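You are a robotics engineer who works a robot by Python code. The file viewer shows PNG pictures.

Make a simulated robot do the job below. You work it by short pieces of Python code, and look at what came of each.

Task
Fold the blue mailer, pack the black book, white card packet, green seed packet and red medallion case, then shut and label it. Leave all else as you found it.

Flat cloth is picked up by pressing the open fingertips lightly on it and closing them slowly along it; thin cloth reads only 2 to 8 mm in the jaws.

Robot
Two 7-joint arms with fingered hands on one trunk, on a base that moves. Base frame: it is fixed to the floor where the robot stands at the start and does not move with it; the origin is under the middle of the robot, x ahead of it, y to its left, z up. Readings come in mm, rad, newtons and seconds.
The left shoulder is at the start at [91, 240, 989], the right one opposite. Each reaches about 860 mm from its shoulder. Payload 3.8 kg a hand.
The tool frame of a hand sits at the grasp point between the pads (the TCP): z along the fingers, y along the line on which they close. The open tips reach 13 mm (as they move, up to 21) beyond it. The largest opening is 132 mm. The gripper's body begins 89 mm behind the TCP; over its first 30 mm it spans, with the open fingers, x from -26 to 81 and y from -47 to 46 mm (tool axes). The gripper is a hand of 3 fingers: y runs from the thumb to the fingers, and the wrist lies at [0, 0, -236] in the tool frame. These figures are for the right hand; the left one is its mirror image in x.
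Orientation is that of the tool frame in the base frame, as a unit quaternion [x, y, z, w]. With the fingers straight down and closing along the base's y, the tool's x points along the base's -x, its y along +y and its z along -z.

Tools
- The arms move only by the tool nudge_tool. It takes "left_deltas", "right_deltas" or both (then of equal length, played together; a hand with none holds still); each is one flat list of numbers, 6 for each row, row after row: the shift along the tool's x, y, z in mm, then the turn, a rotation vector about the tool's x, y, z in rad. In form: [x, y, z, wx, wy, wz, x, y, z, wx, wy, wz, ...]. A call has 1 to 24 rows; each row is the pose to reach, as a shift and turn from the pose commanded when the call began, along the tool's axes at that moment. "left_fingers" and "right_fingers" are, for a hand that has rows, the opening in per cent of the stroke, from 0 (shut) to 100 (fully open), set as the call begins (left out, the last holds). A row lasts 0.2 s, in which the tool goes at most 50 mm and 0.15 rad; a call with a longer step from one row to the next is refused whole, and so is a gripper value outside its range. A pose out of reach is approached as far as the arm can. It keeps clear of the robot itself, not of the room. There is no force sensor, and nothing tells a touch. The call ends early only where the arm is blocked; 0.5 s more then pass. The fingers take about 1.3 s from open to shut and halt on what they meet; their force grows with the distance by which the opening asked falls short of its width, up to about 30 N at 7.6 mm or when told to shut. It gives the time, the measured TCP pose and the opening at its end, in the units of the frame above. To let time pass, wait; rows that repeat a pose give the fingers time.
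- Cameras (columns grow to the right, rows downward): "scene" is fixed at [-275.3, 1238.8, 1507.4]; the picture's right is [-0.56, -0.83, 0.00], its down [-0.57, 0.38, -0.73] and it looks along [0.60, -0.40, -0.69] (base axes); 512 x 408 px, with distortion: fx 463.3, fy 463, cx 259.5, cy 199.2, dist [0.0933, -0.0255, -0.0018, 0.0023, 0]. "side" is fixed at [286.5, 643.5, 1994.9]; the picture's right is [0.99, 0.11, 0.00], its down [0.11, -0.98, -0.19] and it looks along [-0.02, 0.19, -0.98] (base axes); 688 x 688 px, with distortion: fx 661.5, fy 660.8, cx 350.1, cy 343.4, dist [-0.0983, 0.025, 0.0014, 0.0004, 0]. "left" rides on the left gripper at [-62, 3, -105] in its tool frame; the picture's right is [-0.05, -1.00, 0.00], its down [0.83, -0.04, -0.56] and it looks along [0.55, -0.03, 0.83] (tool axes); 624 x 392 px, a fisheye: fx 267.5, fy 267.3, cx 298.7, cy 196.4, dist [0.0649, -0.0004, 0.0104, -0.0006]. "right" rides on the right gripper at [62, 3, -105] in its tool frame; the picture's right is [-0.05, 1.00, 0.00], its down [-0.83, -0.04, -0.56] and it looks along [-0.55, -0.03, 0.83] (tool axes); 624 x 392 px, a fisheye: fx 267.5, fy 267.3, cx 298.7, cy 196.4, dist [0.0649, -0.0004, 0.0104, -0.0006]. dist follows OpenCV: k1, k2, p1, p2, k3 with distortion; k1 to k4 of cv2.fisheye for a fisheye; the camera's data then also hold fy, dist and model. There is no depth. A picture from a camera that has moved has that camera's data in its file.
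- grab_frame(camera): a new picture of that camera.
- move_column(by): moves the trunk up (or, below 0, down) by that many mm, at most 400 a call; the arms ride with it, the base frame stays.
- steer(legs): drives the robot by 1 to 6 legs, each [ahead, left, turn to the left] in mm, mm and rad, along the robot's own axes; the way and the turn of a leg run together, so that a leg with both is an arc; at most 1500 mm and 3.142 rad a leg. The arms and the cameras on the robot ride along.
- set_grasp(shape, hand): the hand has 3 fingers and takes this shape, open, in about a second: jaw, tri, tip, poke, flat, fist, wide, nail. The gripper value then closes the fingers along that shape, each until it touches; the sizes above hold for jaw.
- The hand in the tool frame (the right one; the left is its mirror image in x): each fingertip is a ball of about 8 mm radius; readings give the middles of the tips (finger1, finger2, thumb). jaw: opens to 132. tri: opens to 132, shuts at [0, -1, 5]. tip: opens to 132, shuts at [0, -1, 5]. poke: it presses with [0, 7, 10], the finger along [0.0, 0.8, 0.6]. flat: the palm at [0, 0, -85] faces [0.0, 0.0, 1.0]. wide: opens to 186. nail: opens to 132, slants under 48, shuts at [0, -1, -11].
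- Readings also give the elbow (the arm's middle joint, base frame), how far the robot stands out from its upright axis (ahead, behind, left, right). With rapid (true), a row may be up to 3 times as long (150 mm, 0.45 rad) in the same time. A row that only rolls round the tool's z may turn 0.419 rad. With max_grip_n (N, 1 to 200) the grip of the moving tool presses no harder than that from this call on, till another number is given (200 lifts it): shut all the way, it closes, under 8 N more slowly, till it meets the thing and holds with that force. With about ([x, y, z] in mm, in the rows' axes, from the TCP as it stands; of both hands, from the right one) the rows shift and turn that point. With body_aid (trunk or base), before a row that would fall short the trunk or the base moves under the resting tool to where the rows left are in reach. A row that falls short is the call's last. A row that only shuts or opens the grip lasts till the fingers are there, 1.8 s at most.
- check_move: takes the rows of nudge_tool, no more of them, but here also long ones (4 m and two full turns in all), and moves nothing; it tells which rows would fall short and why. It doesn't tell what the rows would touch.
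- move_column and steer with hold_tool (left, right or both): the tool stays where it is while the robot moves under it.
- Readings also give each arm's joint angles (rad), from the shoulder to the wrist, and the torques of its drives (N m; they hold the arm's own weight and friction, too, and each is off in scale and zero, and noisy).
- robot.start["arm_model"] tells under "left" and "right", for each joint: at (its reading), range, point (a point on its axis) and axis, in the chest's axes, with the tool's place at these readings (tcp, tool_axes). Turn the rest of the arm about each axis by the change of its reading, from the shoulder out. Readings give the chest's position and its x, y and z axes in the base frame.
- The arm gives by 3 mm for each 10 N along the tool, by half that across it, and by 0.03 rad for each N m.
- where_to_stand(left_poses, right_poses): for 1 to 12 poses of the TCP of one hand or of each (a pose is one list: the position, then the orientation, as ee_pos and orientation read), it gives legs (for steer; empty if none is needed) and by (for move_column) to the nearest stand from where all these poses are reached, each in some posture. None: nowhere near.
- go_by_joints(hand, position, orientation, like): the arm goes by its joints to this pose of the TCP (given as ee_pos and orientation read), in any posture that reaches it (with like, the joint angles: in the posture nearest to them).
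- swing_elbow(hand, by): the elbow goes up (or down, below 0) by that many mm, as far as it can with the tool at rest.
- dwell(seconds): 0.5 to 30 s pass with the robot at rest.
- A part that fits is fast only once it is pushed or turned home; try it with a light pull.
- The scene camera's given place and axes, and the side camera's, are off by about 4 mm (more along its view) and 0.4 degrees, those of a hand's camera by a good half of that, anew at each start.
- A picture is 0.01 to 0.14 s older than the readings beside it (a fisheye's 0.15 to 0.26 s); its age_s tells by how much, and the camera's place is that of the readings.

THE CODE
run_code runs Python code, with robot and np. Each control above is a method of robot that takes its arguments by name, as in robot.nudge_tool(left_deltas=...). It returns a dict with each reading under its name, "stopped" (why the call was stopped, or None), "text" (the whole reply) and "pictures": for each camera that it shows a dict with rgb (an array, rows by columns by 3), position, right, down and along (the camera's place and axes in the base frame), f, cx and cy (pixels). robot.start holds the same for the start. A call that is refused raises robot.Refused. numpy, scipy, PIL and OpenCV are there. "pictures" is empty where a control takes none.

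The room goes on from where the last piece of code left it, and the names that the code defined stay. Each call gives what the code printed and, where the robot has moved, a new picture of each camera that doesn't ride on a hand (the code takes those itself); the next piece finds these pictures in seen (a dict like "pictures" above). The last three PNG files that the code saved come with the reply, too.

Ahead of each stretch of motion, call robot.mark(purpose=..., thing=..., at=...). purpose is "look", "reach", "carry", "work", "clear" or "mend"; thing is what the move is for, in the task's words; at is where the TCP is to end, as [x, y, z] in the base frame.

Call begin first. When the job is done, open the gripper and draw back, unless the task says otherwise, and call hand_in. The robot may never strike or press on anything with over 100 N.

Request:
begin()

```text
The code runs in /workdir/runs/start0.
clock: 0.0
left_ee_pos: [376.0, 481.6, 948.7]
left_orientation: [0.0, 1.0, 0.0, 0.001]
left_grip_width: 131.9
left_shape: jaw
left_fingertips: [[-12.3, 74.5, 4.6], [11.8, 73.5, 5.5], [-0.1, -75.5, 3.4]]
left_joint angles: [1.014, 2.492, -0.595, 1.854, -0.791, 1.379, -1.546]
left_joint torques: [3.76, 8.18, 4.85, -5.18, -0.02, -0.02, -0.09]
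left_elbow: [78.4, 464.9, 1220.0]
right_ee_pos: [371.4, 12.0, 1021.3]
right_orientation: [0.001, 1.0, 0.0, 0.001]
right_grip_width: 131.8
right_shape: jaw
right_fingertips: [[11.9, 73.6, 5.1], [-11.9, 74.4, 4.9], [0.4, -74.5, 4.3]]
right_joint angles: [2.386, 0.67, -0.873, 1.773, 2.009, -2.004, 0.234]
right_joint torques: [14.1, 3.58, 5.33, -2.4, -0.01, 0.09, 0.05]
right_elbow: [404.6, -252.8, 1121.0]
trunk travel left (down, up): [-300.0, 182.0]
robot x, y, heading: [2.5, 1.5, 0.002]
stands out: [474.0, 289.0, 564.0, 318.0]
chest position: [55.4, -0.8, 1002.2]
chest axes: [[0.8433, 0.0, -0.5375], [0.0, 1.0, 0.0], [0.5375, 0.0, 0.8433]]
at 0 s; pictures: scene, side
```

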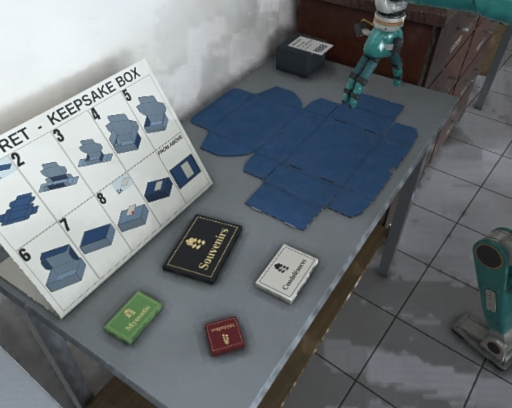

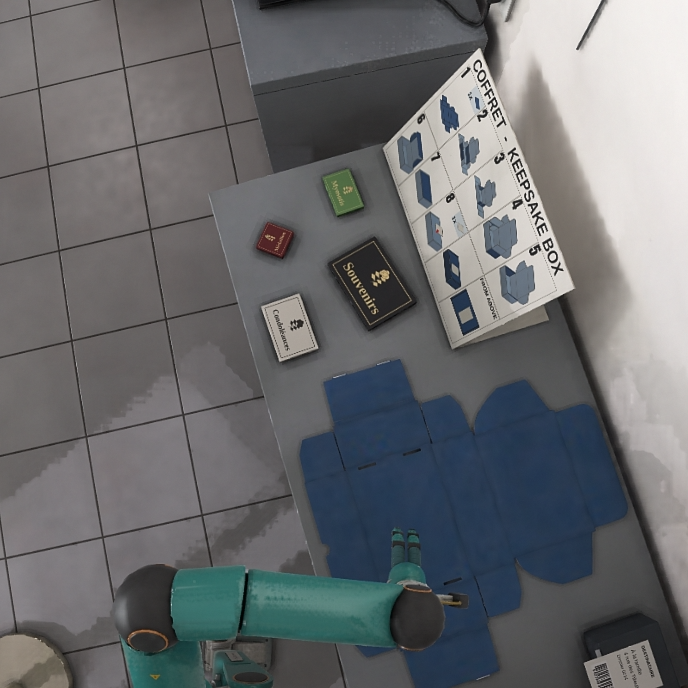

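```python
import cv2, numpy as np
from PIL import Image
print(robot.start.keys())
print(robot.start['arm_model'])
for k,v in robot.start['pictures'].items():
    print(k,{a:b for a,b in v.items() if a!='rgb'})
def save(img,name,s=1):
    im=Image.fromarray(img)
    if s!=1: im=im.resize((int(im.width*s),int(im.height*s)),Image.LANCZOS)
    im.save(name)
P0=robot.start['pictures']
L0=robot.grab_frame(camera='left'); R0=robot.grab_frame(camera='right')
print(L0['text'])
print({a:b for a,b in L0['pictures']['left'].items() if a!='rgb'})
save(P0['scene']['rgb'][50:330,0:230],'a.png',4)
save(L0['pictures']['left']['rgb'],'b.png',2)
save(R0['pictures']['right']['rgb'],'c.png',2)
```

```text
dict_keys(['stopped', 'text', 'clock', 'left_ee_pos', 'left_orientation', 'left_grip_width', 'left_shape', 'left_fingertips', 'left_joint angles', 'left_joint torques', 'left_elbow', 'right_ee_pos', 'right_orientation', 'right_grip_width', 'right_shape', 'right_fingertips', 'right_joint angles', 'right_joint torques', 'right_elbow', 'trunk travel left (down, up)', 'robot x, y, heading', 'stands out', 'chest position', 'chest axes', 'pictures', 'arm_model'])
{'left': {'at': [1.01316, 2.49163, -0.59446, 1.85389, -0.79098, 1.37898, -1.54654], 'range': [[-1.15192, 2.96706], [-0.40143, 2.56563], [-2.56563, 2.56563], [0.03491, 2.51327], [-2.86234, 2.86234], [-2.00713, 2.00713], [-3.00197, 3.00197]], 'point': [[20.0, 173.9, 0.0], [37.3, 240.1, 9.2], [-10.4, 306.4, 60.9], [-97.4, 466.5, 197.4], [-16.1, 485.1, 251.9], [172.1, 480.3, 326.2], [201.7, 480.3, 279.8]], 'axis': [[0.0, -0.9553, -0.2955], [0.5292, -0.2508, 0.8106], [0.4936, -0.6861, -0.5344], [0.2755, 0.7062, -0.6523], [-0.93, 0.0239, -0.3669], [0.0205, 0.9997, 0.0131], [-0.5376, 0.0, 0.8432]], 'slides': [False, False, False, False, False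, False, False], 'tcp': [299.2, 480.3, 126.9], 'tool_axes': [[-0.8432, 0.0, -0.5376], [0.0, 1.0, 0.0], [0.5376, 0.0, -0.8432]]}, 'right': {'at': [2.38499, 0.66968, -0.87214, 1.77343, 2.00818, -2.00381, 0.23318], 'range': [[-1.15192, 2.96706], [-0.40143, 2.56563], [-2.56563, 2.56563], [0.03491, 2.51327], [-2.86234, 2.86234], [-2.00713, 2.00713], [-3.00197, 3.00197]], 'point': [[20.0, -173.9, 0.0], [34.0, -232.5, 33.7], [95.9, -246.5, 106.6], [232.1, -253.4, 288.8], [210.9, -168.3, 336.2], [129.7, 10.5, 385.4], [159.3, 10.5, 339.0]], 'axis': [[0.0, -0.9553, 0.2955], [0.7272, -0.2029, -0.6558], [0.6401, -0.1448, 0.7546], [-0.7164, -0.4675, 0.5179], [-0.4009, 0.8834, 0.2428], [0.8207, 0.2285, 0.5237], [0.5378, 0.0009, -0.8431]], 'slides': [False, False, False, False, False, False, False], 'tcp': [256.8, 10.7, 186.1], 'tool_axes': [[-0.8431, 0.0026, -0.5378], [0.0017, 1.0, 0.0021], [0.5378, 0.0009, -0.8431]]}}
scene {'position': array([-275.3, 1238.8, 1507.4]), 'right': array([-0.5566, -0.8308,  0.    ]), 'down': array([-0.5713,  0.3828, -0.726 ]), 'along': array([ 0.6031, -0.4041, -0.6877]), 'f': 463.3, 'cx': 259.5, 'cy': 199.2, 'fy': 463.0, 'dist': array([ 0.0933, -0.0255, -0.0018,  0.0023,  0.    ]), 'model': 'radial', 'age_s': 0.057}
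right {'position': array([ 310.4,   12.7, 1125.6]), 'right': array([0.0537, 0.9985, 0.0011]), 'down': array([ 0.8293, -0.0452,  0.5569]), 'along': array([ 0.5561, -0.0291, -0.8306]), 'f': 267.5, 'cx': 298.7, 'cy': 196.4, 'fy': 267.3, 'dist': array([ 0.0649, -0.0004,  0.0104, -0.0006]), 'model': 'fisheye', 'age_s': 0.216}
left {'position': array([ 437.9,  483.4, 1053. ]), 'right': array([ 5.170e-02, -9.987e-01, -6.000e-04]), 'down': array([-0.8307, -0.0434,  0.5551]), 'along': array([-0.5545, -0.0281, -0.8318]), 'f': 267.5, 'cx': 298.7, 'cy': 196.4, 'fy': 267.3, 'dist': array([ 0.0649, -0.0004,  0.0104, -0.0006]), 'model': 'fisheye', 'age_s': 0.206}
side {'position': array([ 286.5,  643.5, 1994.9]), 'right': array([0.9942, 0.1072, 0.    ]), 'down': array([ 0.1053, -0.9768, -0.1867]), 'along': array([-0.02  ,  0.1856, -0.9824]), 'f': 661.5, 'cx': 350.1, 'cy': 343.4, 'fy': 660.8, 'dist': array([-0.0983,  0.025 ,  0.0014,  0.0004,  0.    ]), 'model': 'radial', 'age_s': 0.055}
taken
{'position': array([ 437.9,  483.4, 1053. ]), 'right': array([ 5.170e-02, -9.987e-01, -6.000e-04]), 'down': array([-0.8307, -0.0434,  0.5551]), 'along': array([-0.5545, -0.0281, -0.8318]), 'f': 267.5, 'cx': 298.7, 'cy': 196.4, 'fy': 267.3, 'dist': array([ 0.0649, -0.0004,  0.0104, -0.0006]), 'model': 'fisheye', 'age_s': 0.206}
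at 0 s; pictures: a.png, b.png, c.png
```

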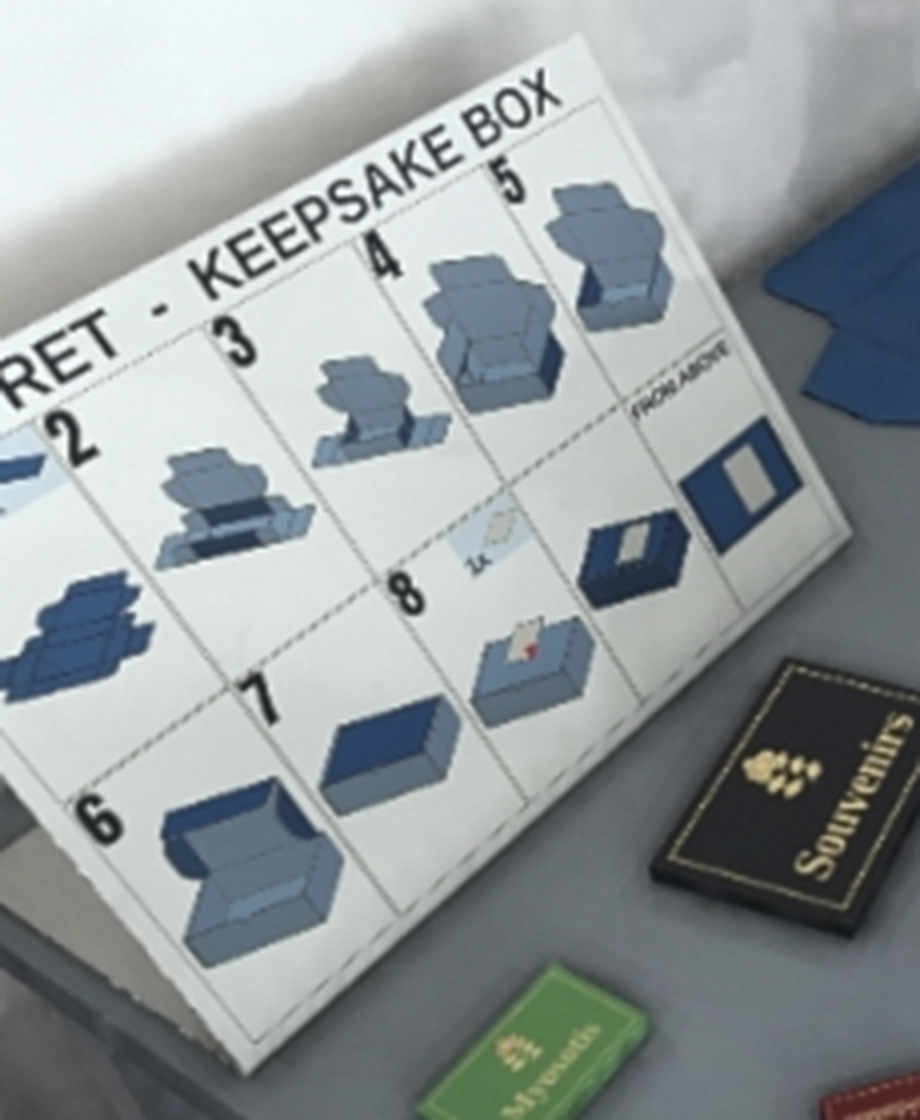

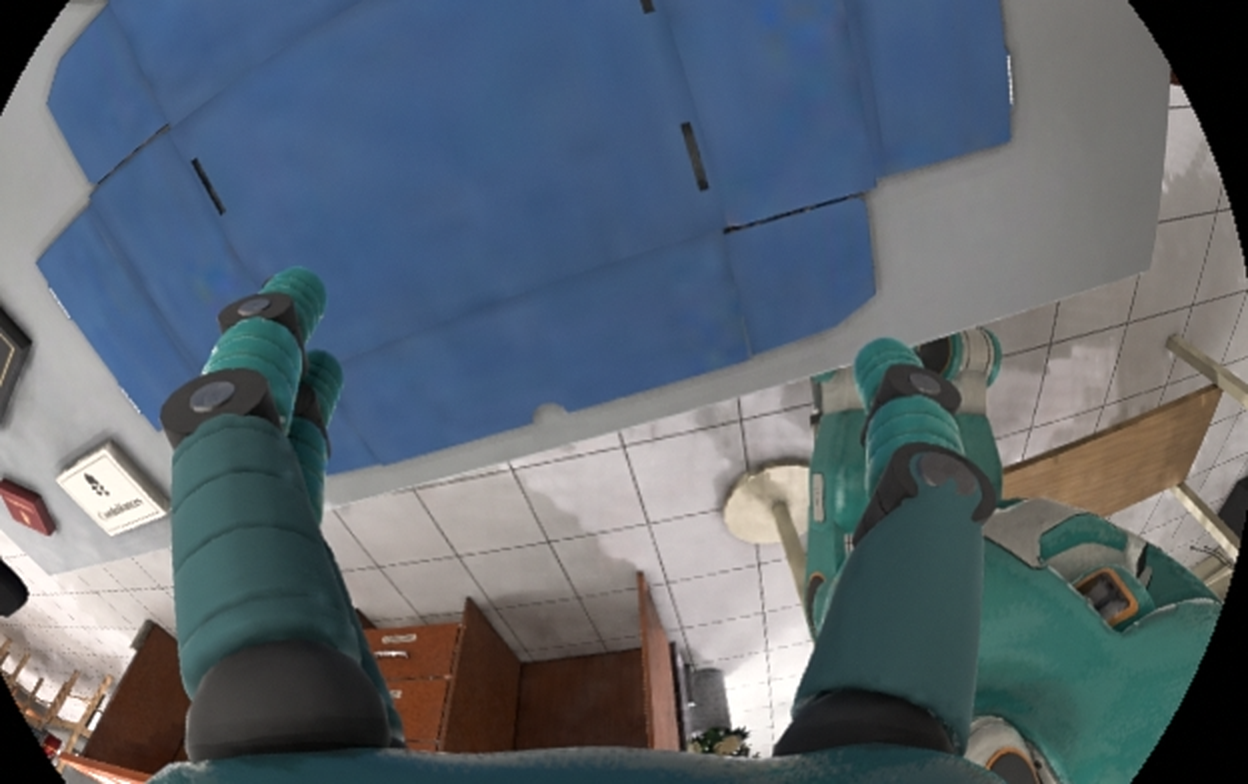

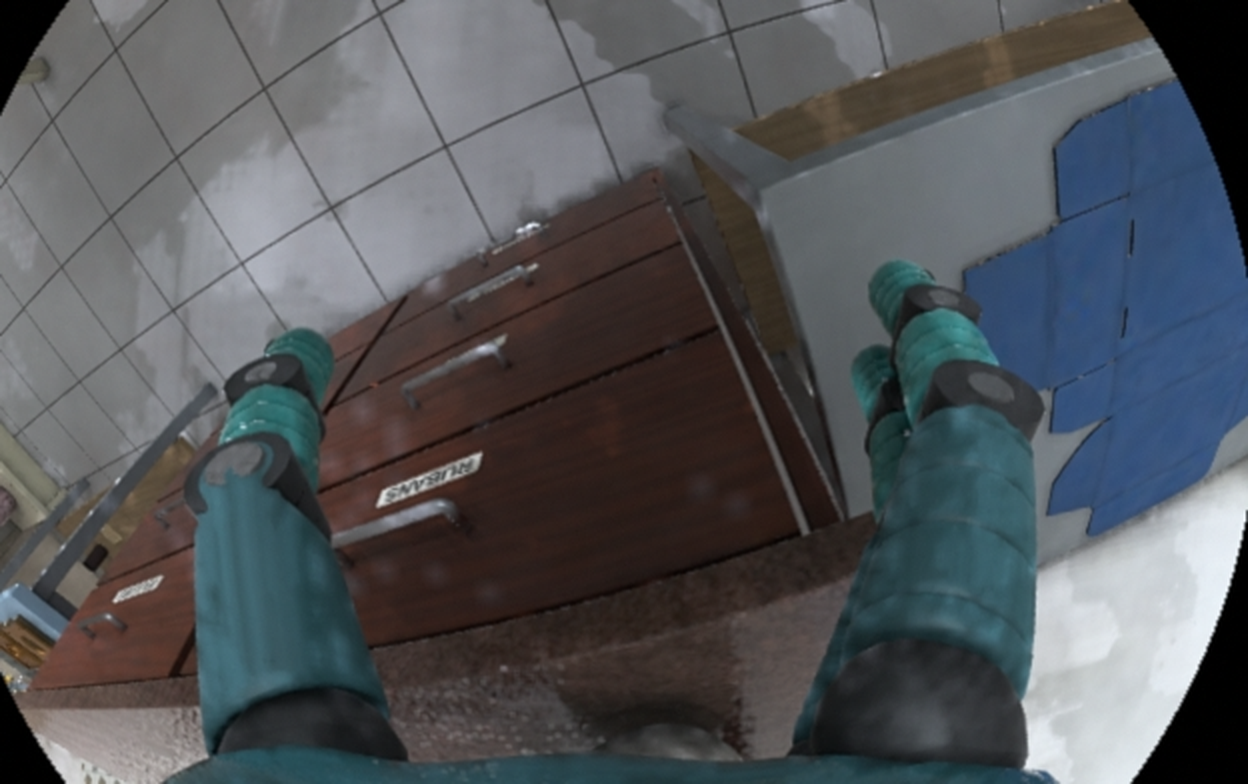

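```python
S=P0['side']['rgb']
save(np.ascontiguousarray(np.rot90(S[40:360,370:590],1)),'a.png',5)
save(S[340:688,280:688],'b.png',3)
save(P0['scene']['rgb'][20:250,170:440],'c.png',4.5)
```

```text
at 0 s; pictures: a.png, b.png, c.png
```

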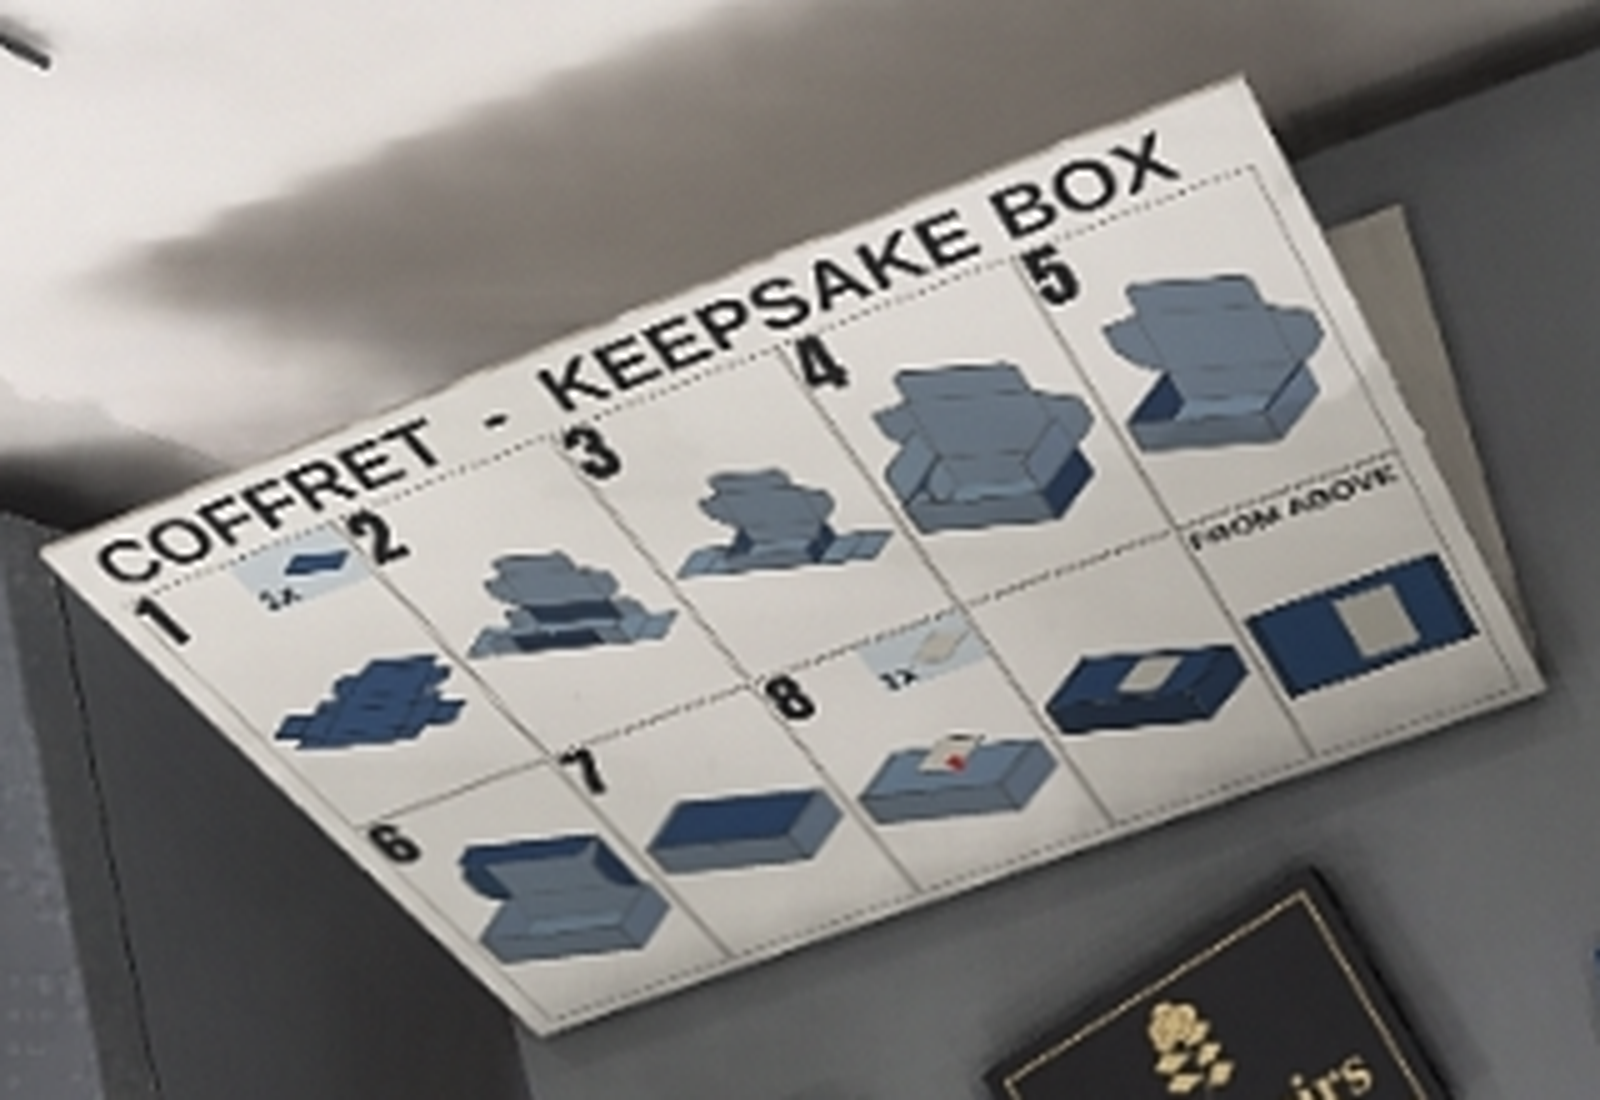

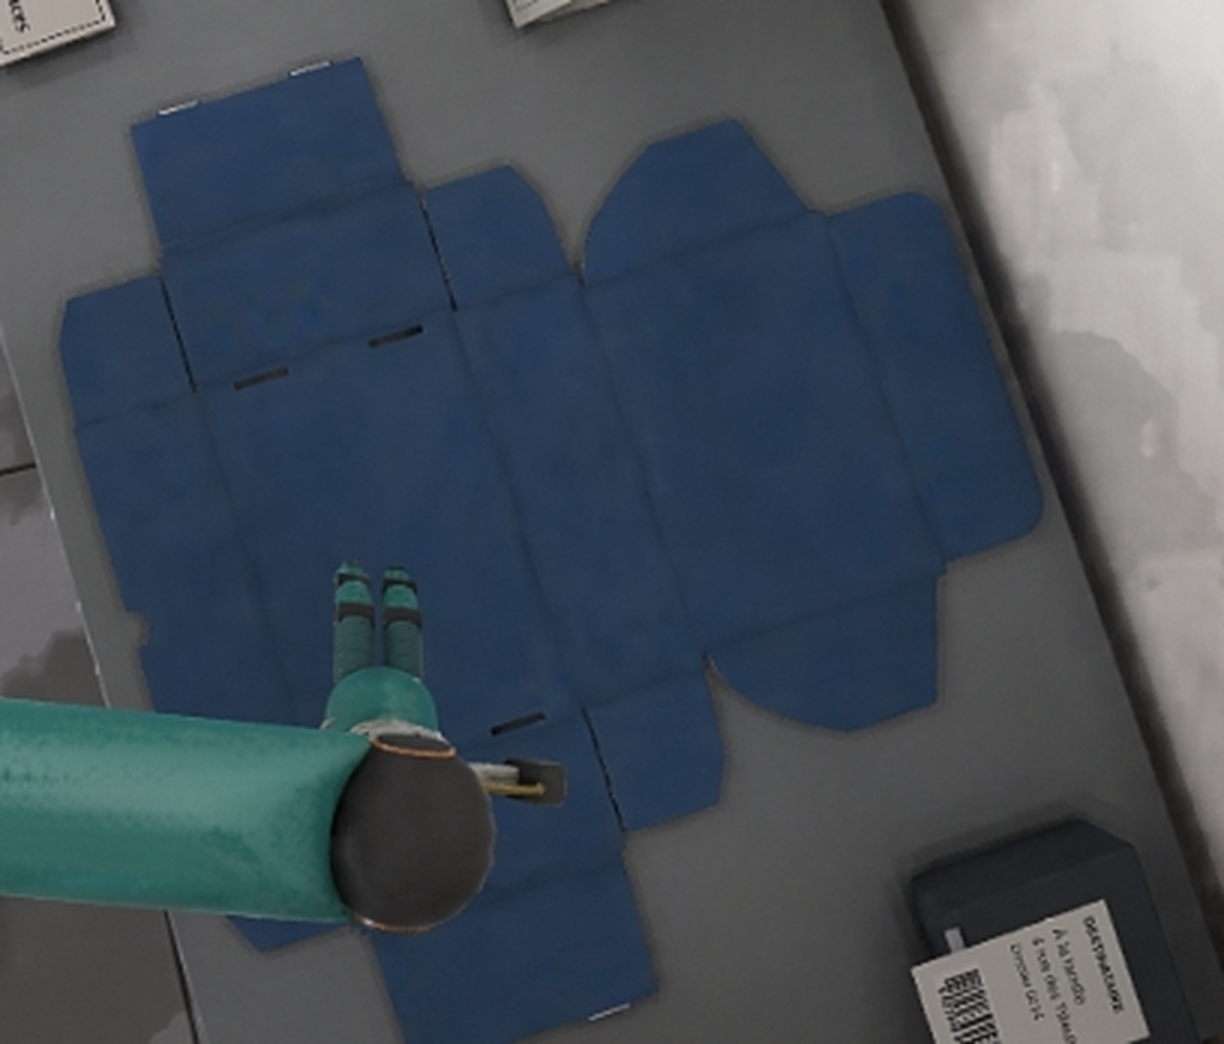

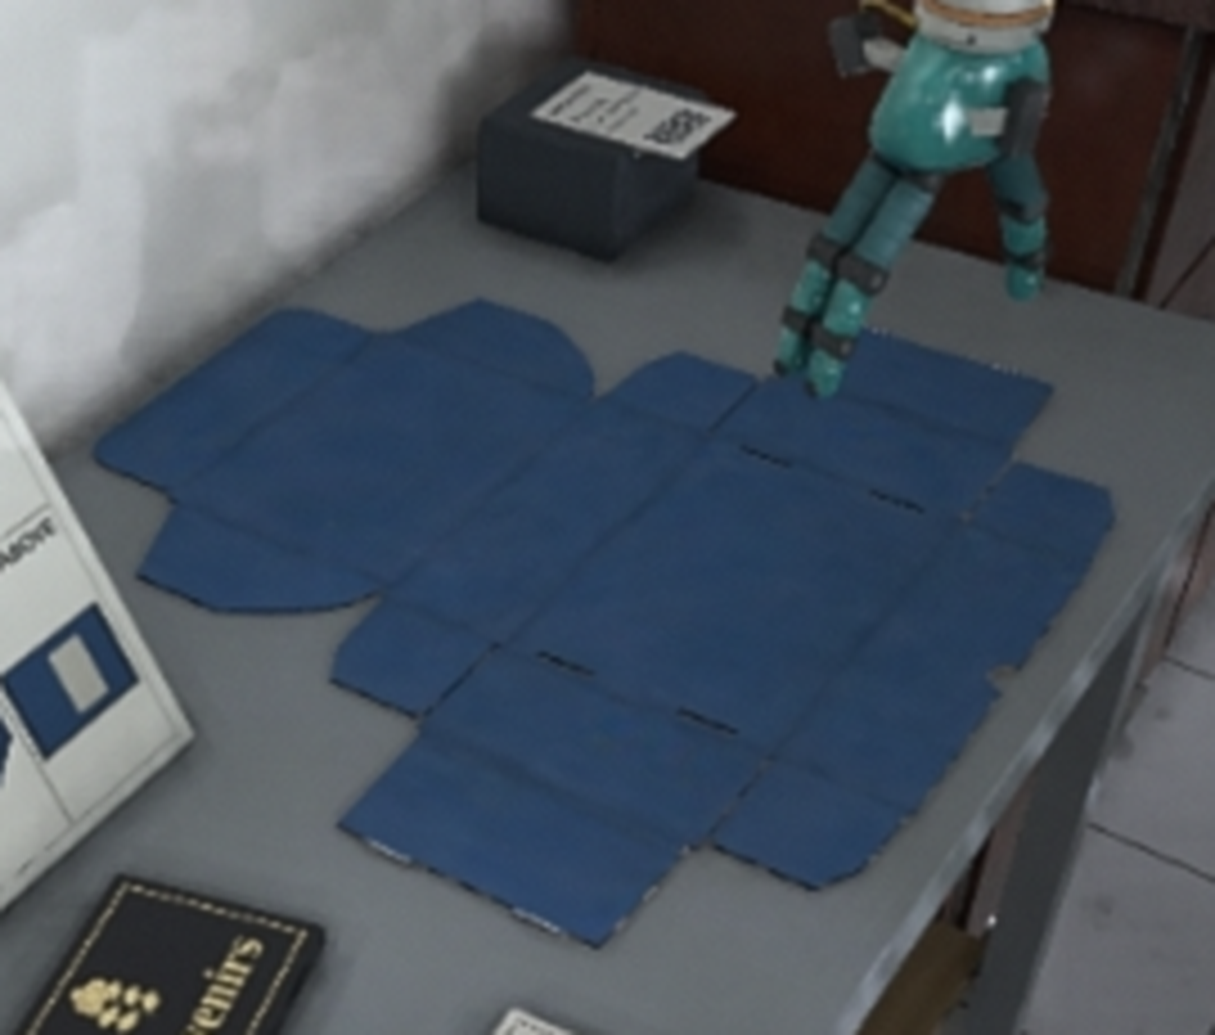

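```python
from scipy.spatial.transform import Rotation as Rot
from scipy.optimize import least_squares
def camR(c):
    M=np.array([c['right'],c['down'],c['along']],float)
    u,s,vt=np.linalg.svd(M); return u@vt
def K(c): return np.array([[c['f'],0,c['cx']],[0,c['fy'],c['cy']],[0,0,1.]])
def proj(c,P):
    P=np.atleast_2d(np.array(P,float)); X=(P-c['position'])@camR(c).T
    d=np.array(c['dist'],float)
    if c['model']=='fisheye':
        r=np.hypot(X[:,0],X[:,1]); th=np.arctan2(r,X[:,2])
        td=th*(1+d[0]*th**2+d[1]*th**4+d[2]*th**6+d[3]*th**8)
        s=td/np.maximum(r,1e-9); x=X[:,0]*s; y=X[:,1]*s
    else:
        a=X[:,0]/X[:,2]; b=X[:,1]/X[:,2]; r2=a*a+b*b
        k=1+d[0]*r2+d[1]*r2**2+d[4]*r2**3
        x=a*k+2*d[2]*a*b+d[3]*(r2+2*a*a); y=b*k+d[2]*(r2+2*b*b)+2*d[3]*a*b
    return np.c_[c['f']*x+c['cx'],c['fy']*y+c['cy']]
def ray(c,uv):
    uv=np.array(uv,float); d=np.array(c['dist'],float)
    if c['model']=='fisheye':
        x=(uv[0]-c['cx'])/c['f']; y=(uv[1]-c['cy'])/c['fy']; td=np.hypot(x,y); th=td
        for i in range(30):
            th=td/(1+d[0]*th**2+d[1]*th**4+d[2]*th**6+d[3]*th**8)*0.5+th*0.5
        v=np.array([x/max(td,1e-9)*np.sin(th),y/max(td,1e-9)*np.sin(th),np.cos(th)])
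    else:
        p=cv2.undistortPoints(uv.reshape(1,1,2),K(c),d).ravel(); v=np.array([p[0],p[1],1]); v/=np.linalg.norm(v)
    return camR(c).T@v
def onz(c,uv,z):
    r=ray(c,uv); t=(z-c['position'][2])/r[2]; return c['position']+t*r
def tri(obs):
    A=np.zeros((3,3));b=np.zeros(3)
    for c,uv in obs:
        r=ray(c,uv); M=np.eye(3)-np.outer(r,r); A+=M; b+=M@c['position']
    X=np.linalg.solve(A,b)
    return X,[np.round(proj(c,X)[0]-uv,1) for c,uv in obs]
np.set_printoptions(precision=1,suppress=True,linewidth=160)
sd=lambda x,y:(280+(x+.5)/3-.5,340+(y+.5)/3-.5)
sc=lambda x,y:(170+(x+.5)/4.5-.5,20+(y+.5)/4.5-.5)
lf=lambda x,y:((x+.5)/2-.5,(y+.5)/2-.5)
cs,cc,cl,cr=P0['side'],P0['scene'],L0['pictures']['left'],R0['pictures']['right']
pts={'Lflap front':[(cs,sd(131,126)),(cc,sc(600,946))],
'Lflap back':[(cs,sd(359,58)),(cc,sc(338,826)),(cl,lf(37,263))],
'slotLF':[(cs,sd(261,378)),(cc,sc(708,721))],
'slotLB':[(cs,sd(396,336)),(cc,sc(565,662)),(cl,lf(208,186))],
'slotRB':[(cs,sd(518,723)),(cc,sc(766,456))],
'slotRF':[(cl,lf(695,156)),(cc,sc(896,501))],
'dustL':[(cs,sd(737,119)),(cc,sc(138,576))],
'dustR':[(cs,sd(936,702)),(cc,sc(480,298))],
'Rflap front':[(cl,lf(1012,143)),(cc,sc(1054,386)),(cr,lf(963,270))],
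'label1':[(cs,sd(1104,900)),(cc,sc(531,115))],
'label2':[(cs,sd(912,967)),(cc,sc(683,159))],
}
for k,o in pts.items(): print(k,*tri(o))
```

```text
Lflap front [221.8 795.1 793.7] [array([ 0.5, -0.4]), array([0.5, 0.1])]
Lflap back [354.8 853.6 798.5] [array([ 0.1, -1.8]), array([ 0.9, -0.7]), array([ 1.2, -0.8])]
slotLF [316.  652.4 794.9] [array([ 0.4, -0.3]), array([0.3, 0.1])]
slotLB [391.9 687.  799.7] [array([-0.4, -1.2]), array([ 0.7, -0.3]), array([ 0.5, -1.5])]
slotRB [485.3 468.4 794.1] [array([-0.1,  0.1]), array([-0.1, -0. ])]
slotRF [403.8 437.9 796.8] [array([-1.4, -1.5]), array([ 0.8, -0.1])]
dustL [590.3 838.5 794.6] [array([ 0.2, -0.2]), array([0.2, 0.1])]
dustR [732.  503.5 794.2] [array([ 0.1, -0.1]), array([0.1, 0. ])]
Rflap front [437.9 272.3 798.7] [array([-3.9, -1.8]), array([ 1.7, -0.7]), array([-0. ,  1.2])]
label1 [805.8 412.8 867. ] [array([-0.3,  0.3]), array([-0.2, -0.1])]
label2 [699.8 368.2 866.5] [array([-0.7,  0.6]), array([-0.5, -0.1])]
at 0 s; pictures: none, as the robot has not moved
```

```python
def ortho(c,O,ex,ey,xr,yr,s=2.0,grid=50,gain=1.0):
    # picture: right = ex, up = ey
    xs=np.arange(xr[0],xr[1],1/s); ys=np.arange(yr[1],yr[0],-1/s)
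    X,Y=np.meshgrid(xs,ys)
    P=O+X.reshape(-1,1)*ex+Y.reshape(-1,1)*ey
    uv=proj(c,P).astype(np.float32)
    im=cv2.remap(c['rgb'],uv[:,0].reshape(X.shape),uv[:,1].reshape(X.shape),cv2.INTER_CUBIC)
    im=np.clip(im*gain,0,255).astype(np.uint8)
    if grid:
        for x in np.arange(np.ceil(xr[0]/grid)*grid,xr[1],grid):
            for y in np.arange(np.ceil(yr[0]/grid)*grid,yr[1],grid):
                cv2.drawMarker(im,(int(round((x-xr[0])*s)),int(round((yr[1]-y)*s))),(255,255,0),cv2.MARKER_CROSS,7,1)
            cv2.putText(im,'%d'%x,(int((x-xr[0])*s)-12,12),0,0.45,(255,80,80),1)
        for y in np.arange(np.ceil(yr[0]/grid)*grid,yr[1],grid):
            cv2.putText(im,'%d'%y,(0,int((yr[1]-y)*s)+4),0,0.45,(255,80,80),1)
    return im
a=onz(cs,sd(396,336),795); b=onz(cs,sd(518,723),795); c_=onz(cs,sd(261,378),795)
print(a,b,c_)
d=a-b; print(np.degrees(np.arctan2(d[1],d[0]))-90, np.degrees(np.arctan2(*(a-c_)[[1,0]])))
O=(b+c_)/2; th=np.radians(23.4)
# box frame: u = right (seen by a person at the front), v = away
ev=np.array([np.cos(th),np.sin(th),0]); eu=np.array([np.sin(th),-np.cos(th),0])
print(O)
save(ortho(cs,O,eu,ev,(-330,400),(-220,440),2,gain=1.8),'a.png')
save(ortho(cc,O,eu,ev,(-330,400),(-220,440),2,gain=1.8),'b.png')
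save(ortho(cl,O,eu,ev,(-330,400),(-220,200),2,gain=1.2),'c.png')
```

```text
[393.2 685.1 795. ] [485.3 468.8 795. ] [315.4 651.9 795. ]
23.059076834905838 23.146869778903753
[400.3 560.3 795. ]
at 0 s; pictures: a.png, b.png, c.png
```

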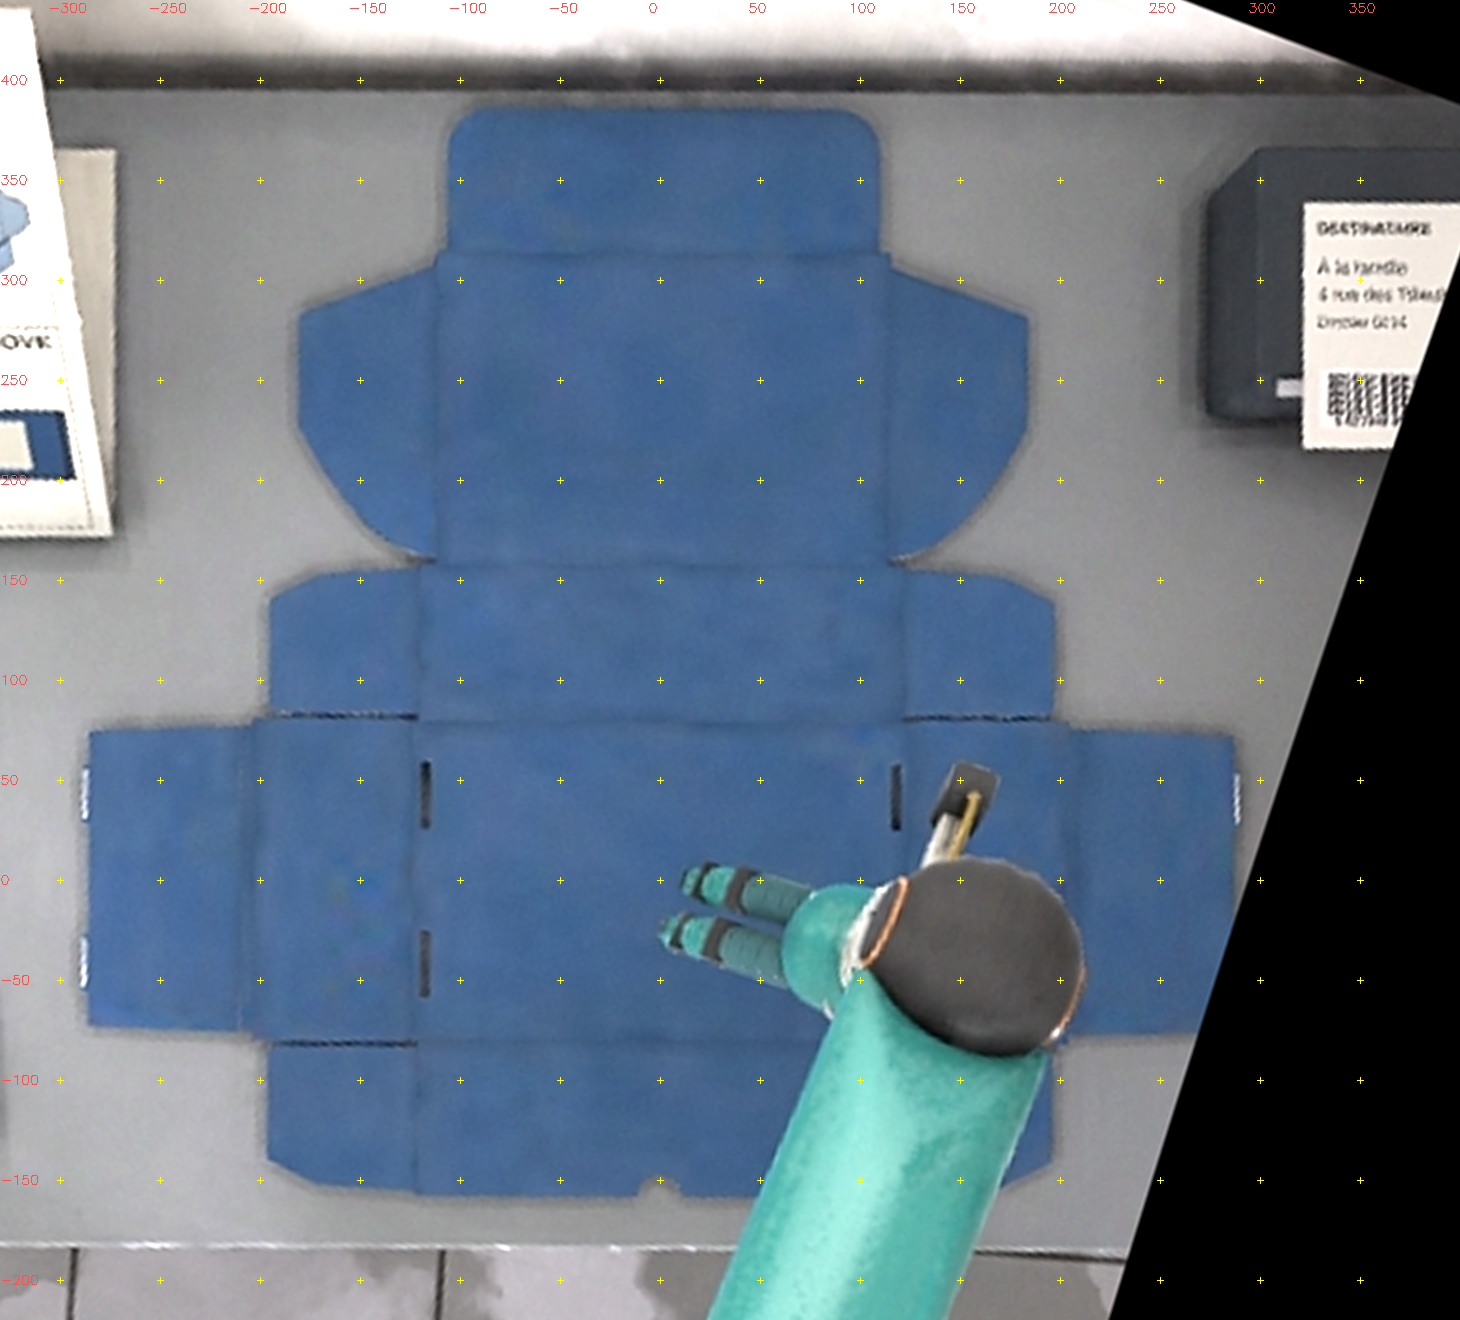

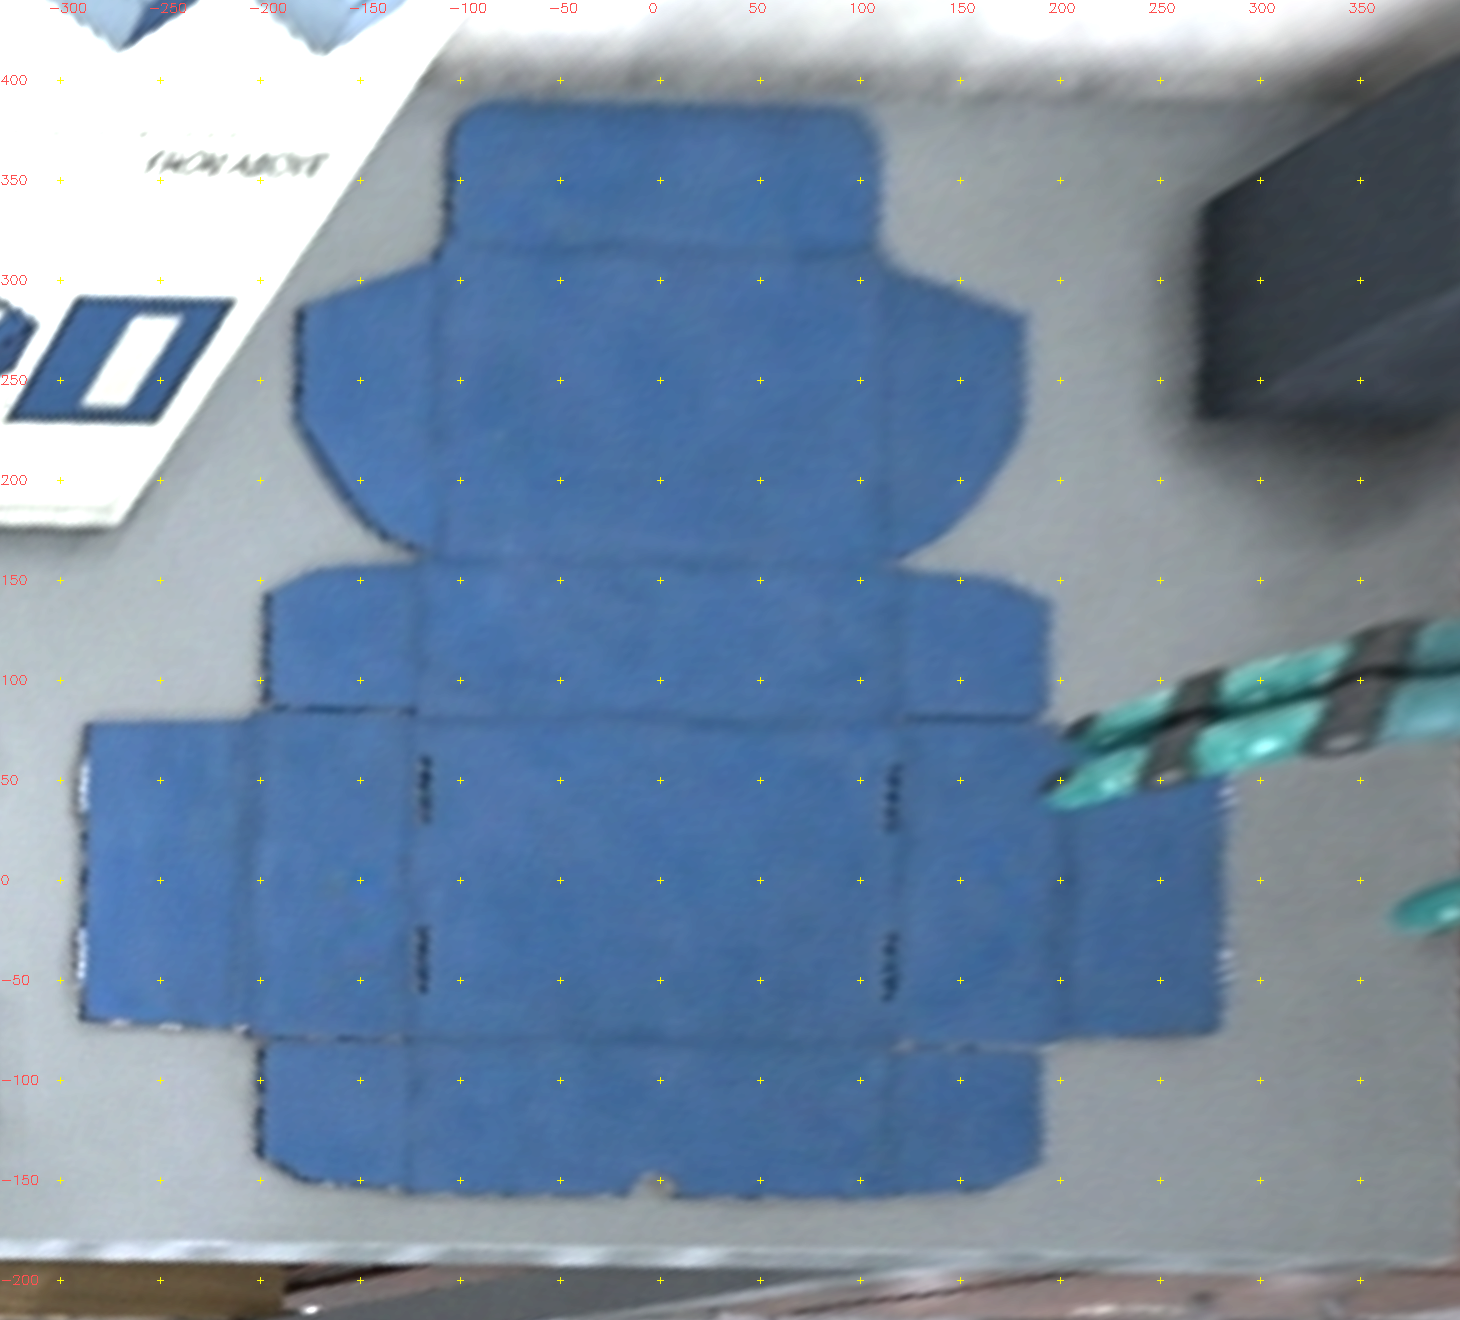

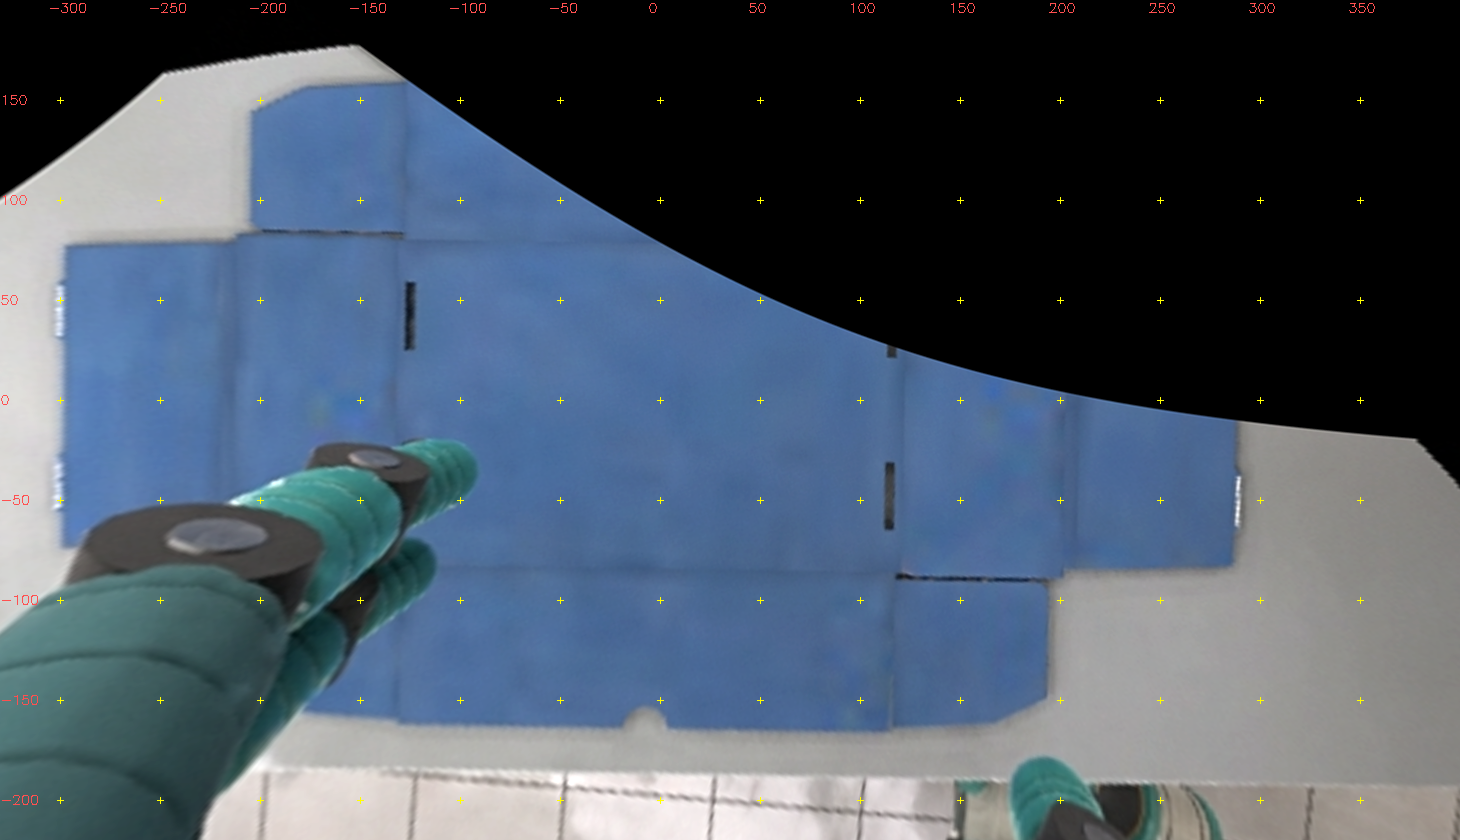

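```python
Of=np.array([O[0],O[1],0.])
a=ortho(cs,Of,eu,ev,(-1000,1000),(-1300,200),0.5,grid=100,gain=1.2)
b=ortho(cl,Of,eu,ev,(-1000,1000),(-1300,200),0.5,grid=100,gain=1.0)
c=ortho(cc,Of,eu,ev,(-1000,1000),(-1300,200),0.5,grid=100,gain=1.5)
save(a,'a.png');save(b,'b.png');save(c,'c.png')
def toB(P): P=np.array(P,float)-O; return np.array([P@eu,P@ev,P[2]])
print(toB([2.5,1.5,0]))
```

```text
[ 354.9 -587.1 -795. ]
at 0 s; pictures: a.png, b.png, c.png
```

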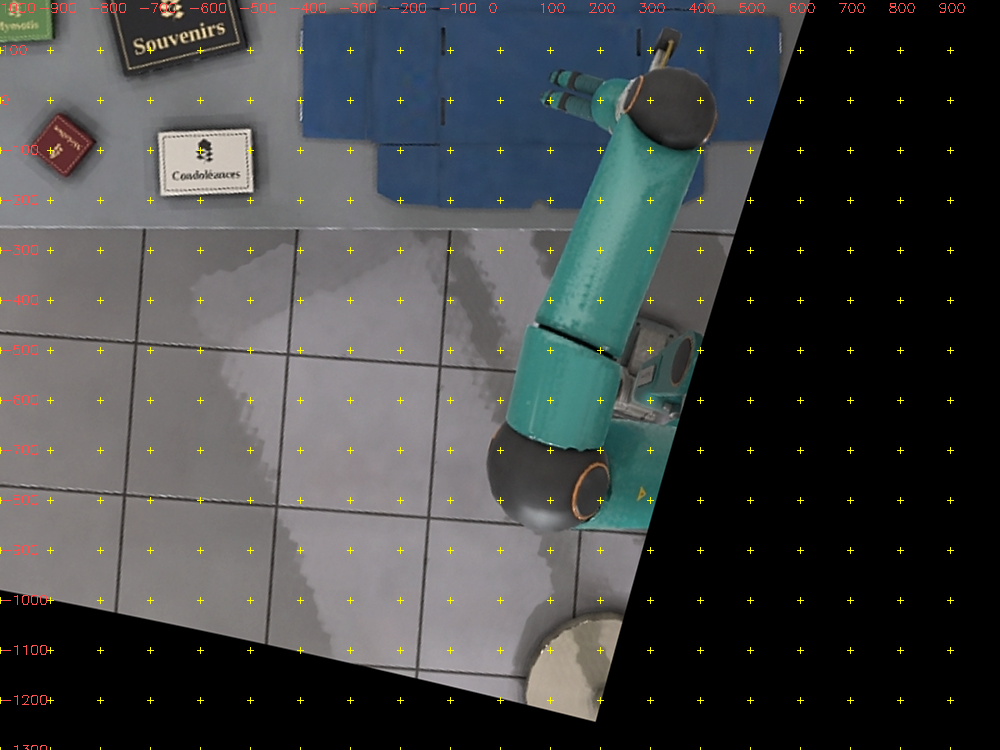

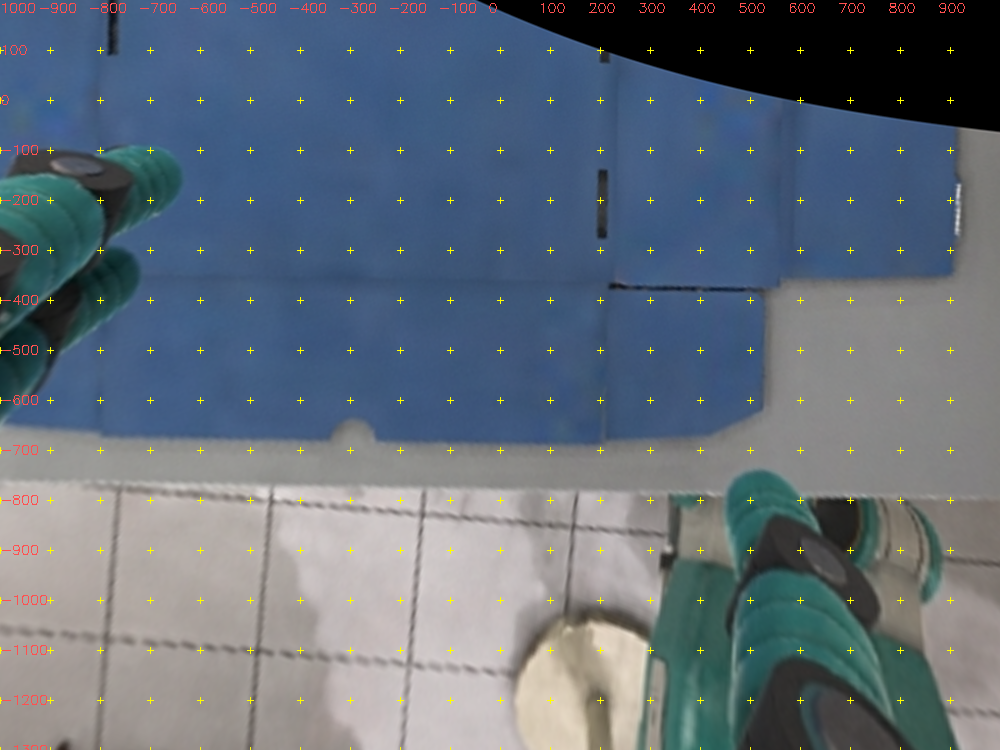

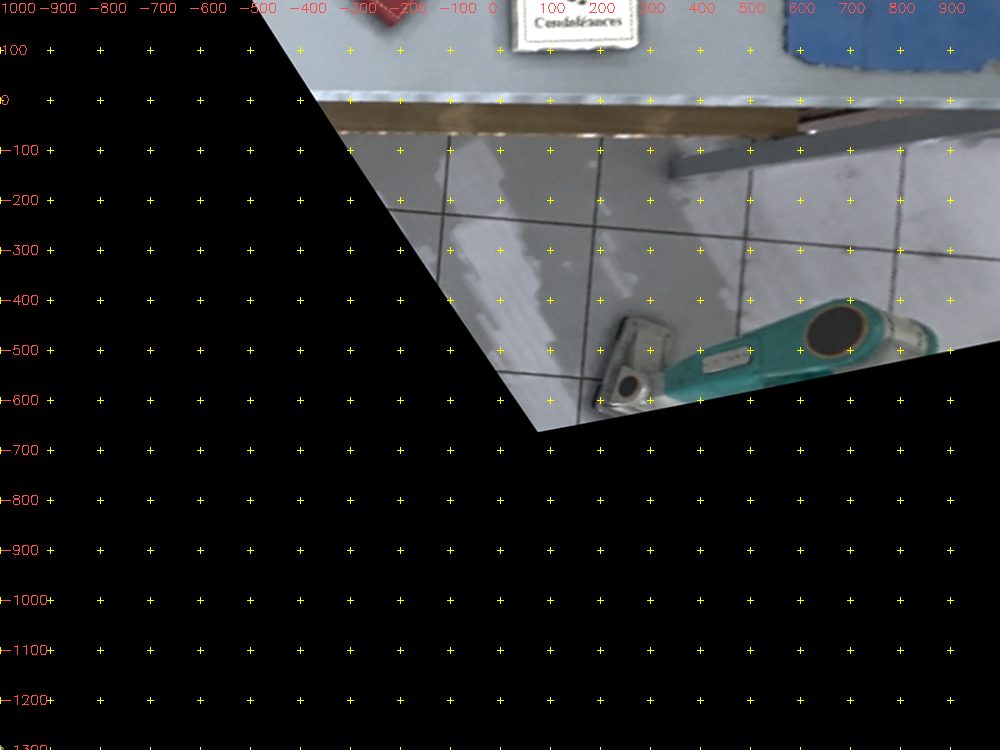

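```python
ST=robot.start
def pose(r,h): return np.array(r[h+'_ee_pos'],float),Rot.from_quat(r[h+'_orientation']).as_matrix()
p,R=pose(ST,'left')
def ontool(c,uv,p,R,x):
    r=R.T@ray(c,uv); o=R.T@(c['position']-p); t=(x-o[0])/r[0]; return o+t*r
for n,uv,x in [('f mid',(213,397),-23),('f dist',(256,305),-21),('f tip',(297,293),-12),('th mid',(948,468),-12),('th dist',(925,385),-10),('th tip',(885,367),0)]:
    print(n,ontool(cl,lf(*uv),p,R,x))
print(proj(cl,[p+R@np.array(t) for t in ST['left_fingertips']])*2+.5)
print('side',(proj(cs,[p+R@np.array(t) for t in ST['left_fingertips']])-[280,340]+.5)*3-.5)
print('scene',(proj(cc,[p+R@np.array(t) for t in ST['left_fingertips']])-[170,20]+.5)*4.5-.5)
save(ortho(cs,O+[0,0,20],eu,ev,(-720,-270),(-200,200),3,gain=1.3),'a.png')
save(ortho(cc,O+[0,0,20],eu,ev,(-720,-270),(-200,200),3,gain=1.3),'b.png')
im=P0['scene']['rgb'][40:130,320:420]
save(im,'c.png',10)
```

```text
f mid [-23.   53.9 -50.9]
f dist [-21.   67.8 -16.5]
f tip [-12.   74.2   9.7]
th mid [-12.  -58.3 -46.9]
th dist [-10.  -70.9 -17.7]
th tip [  0.  -76.5   6.8]
[[286.2 300.4]
 [312.2 382.4]
 [887.4 373.4]]
side [[389.7 578.3]
 [342.9 575.1]
 [337.4 876.2]]
scene [[ 796.2  350.1]
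 [ 829.8  372.3]
 [1030.   271.2]]
at 0 s; pictures: a.png, b.png, c.png
```

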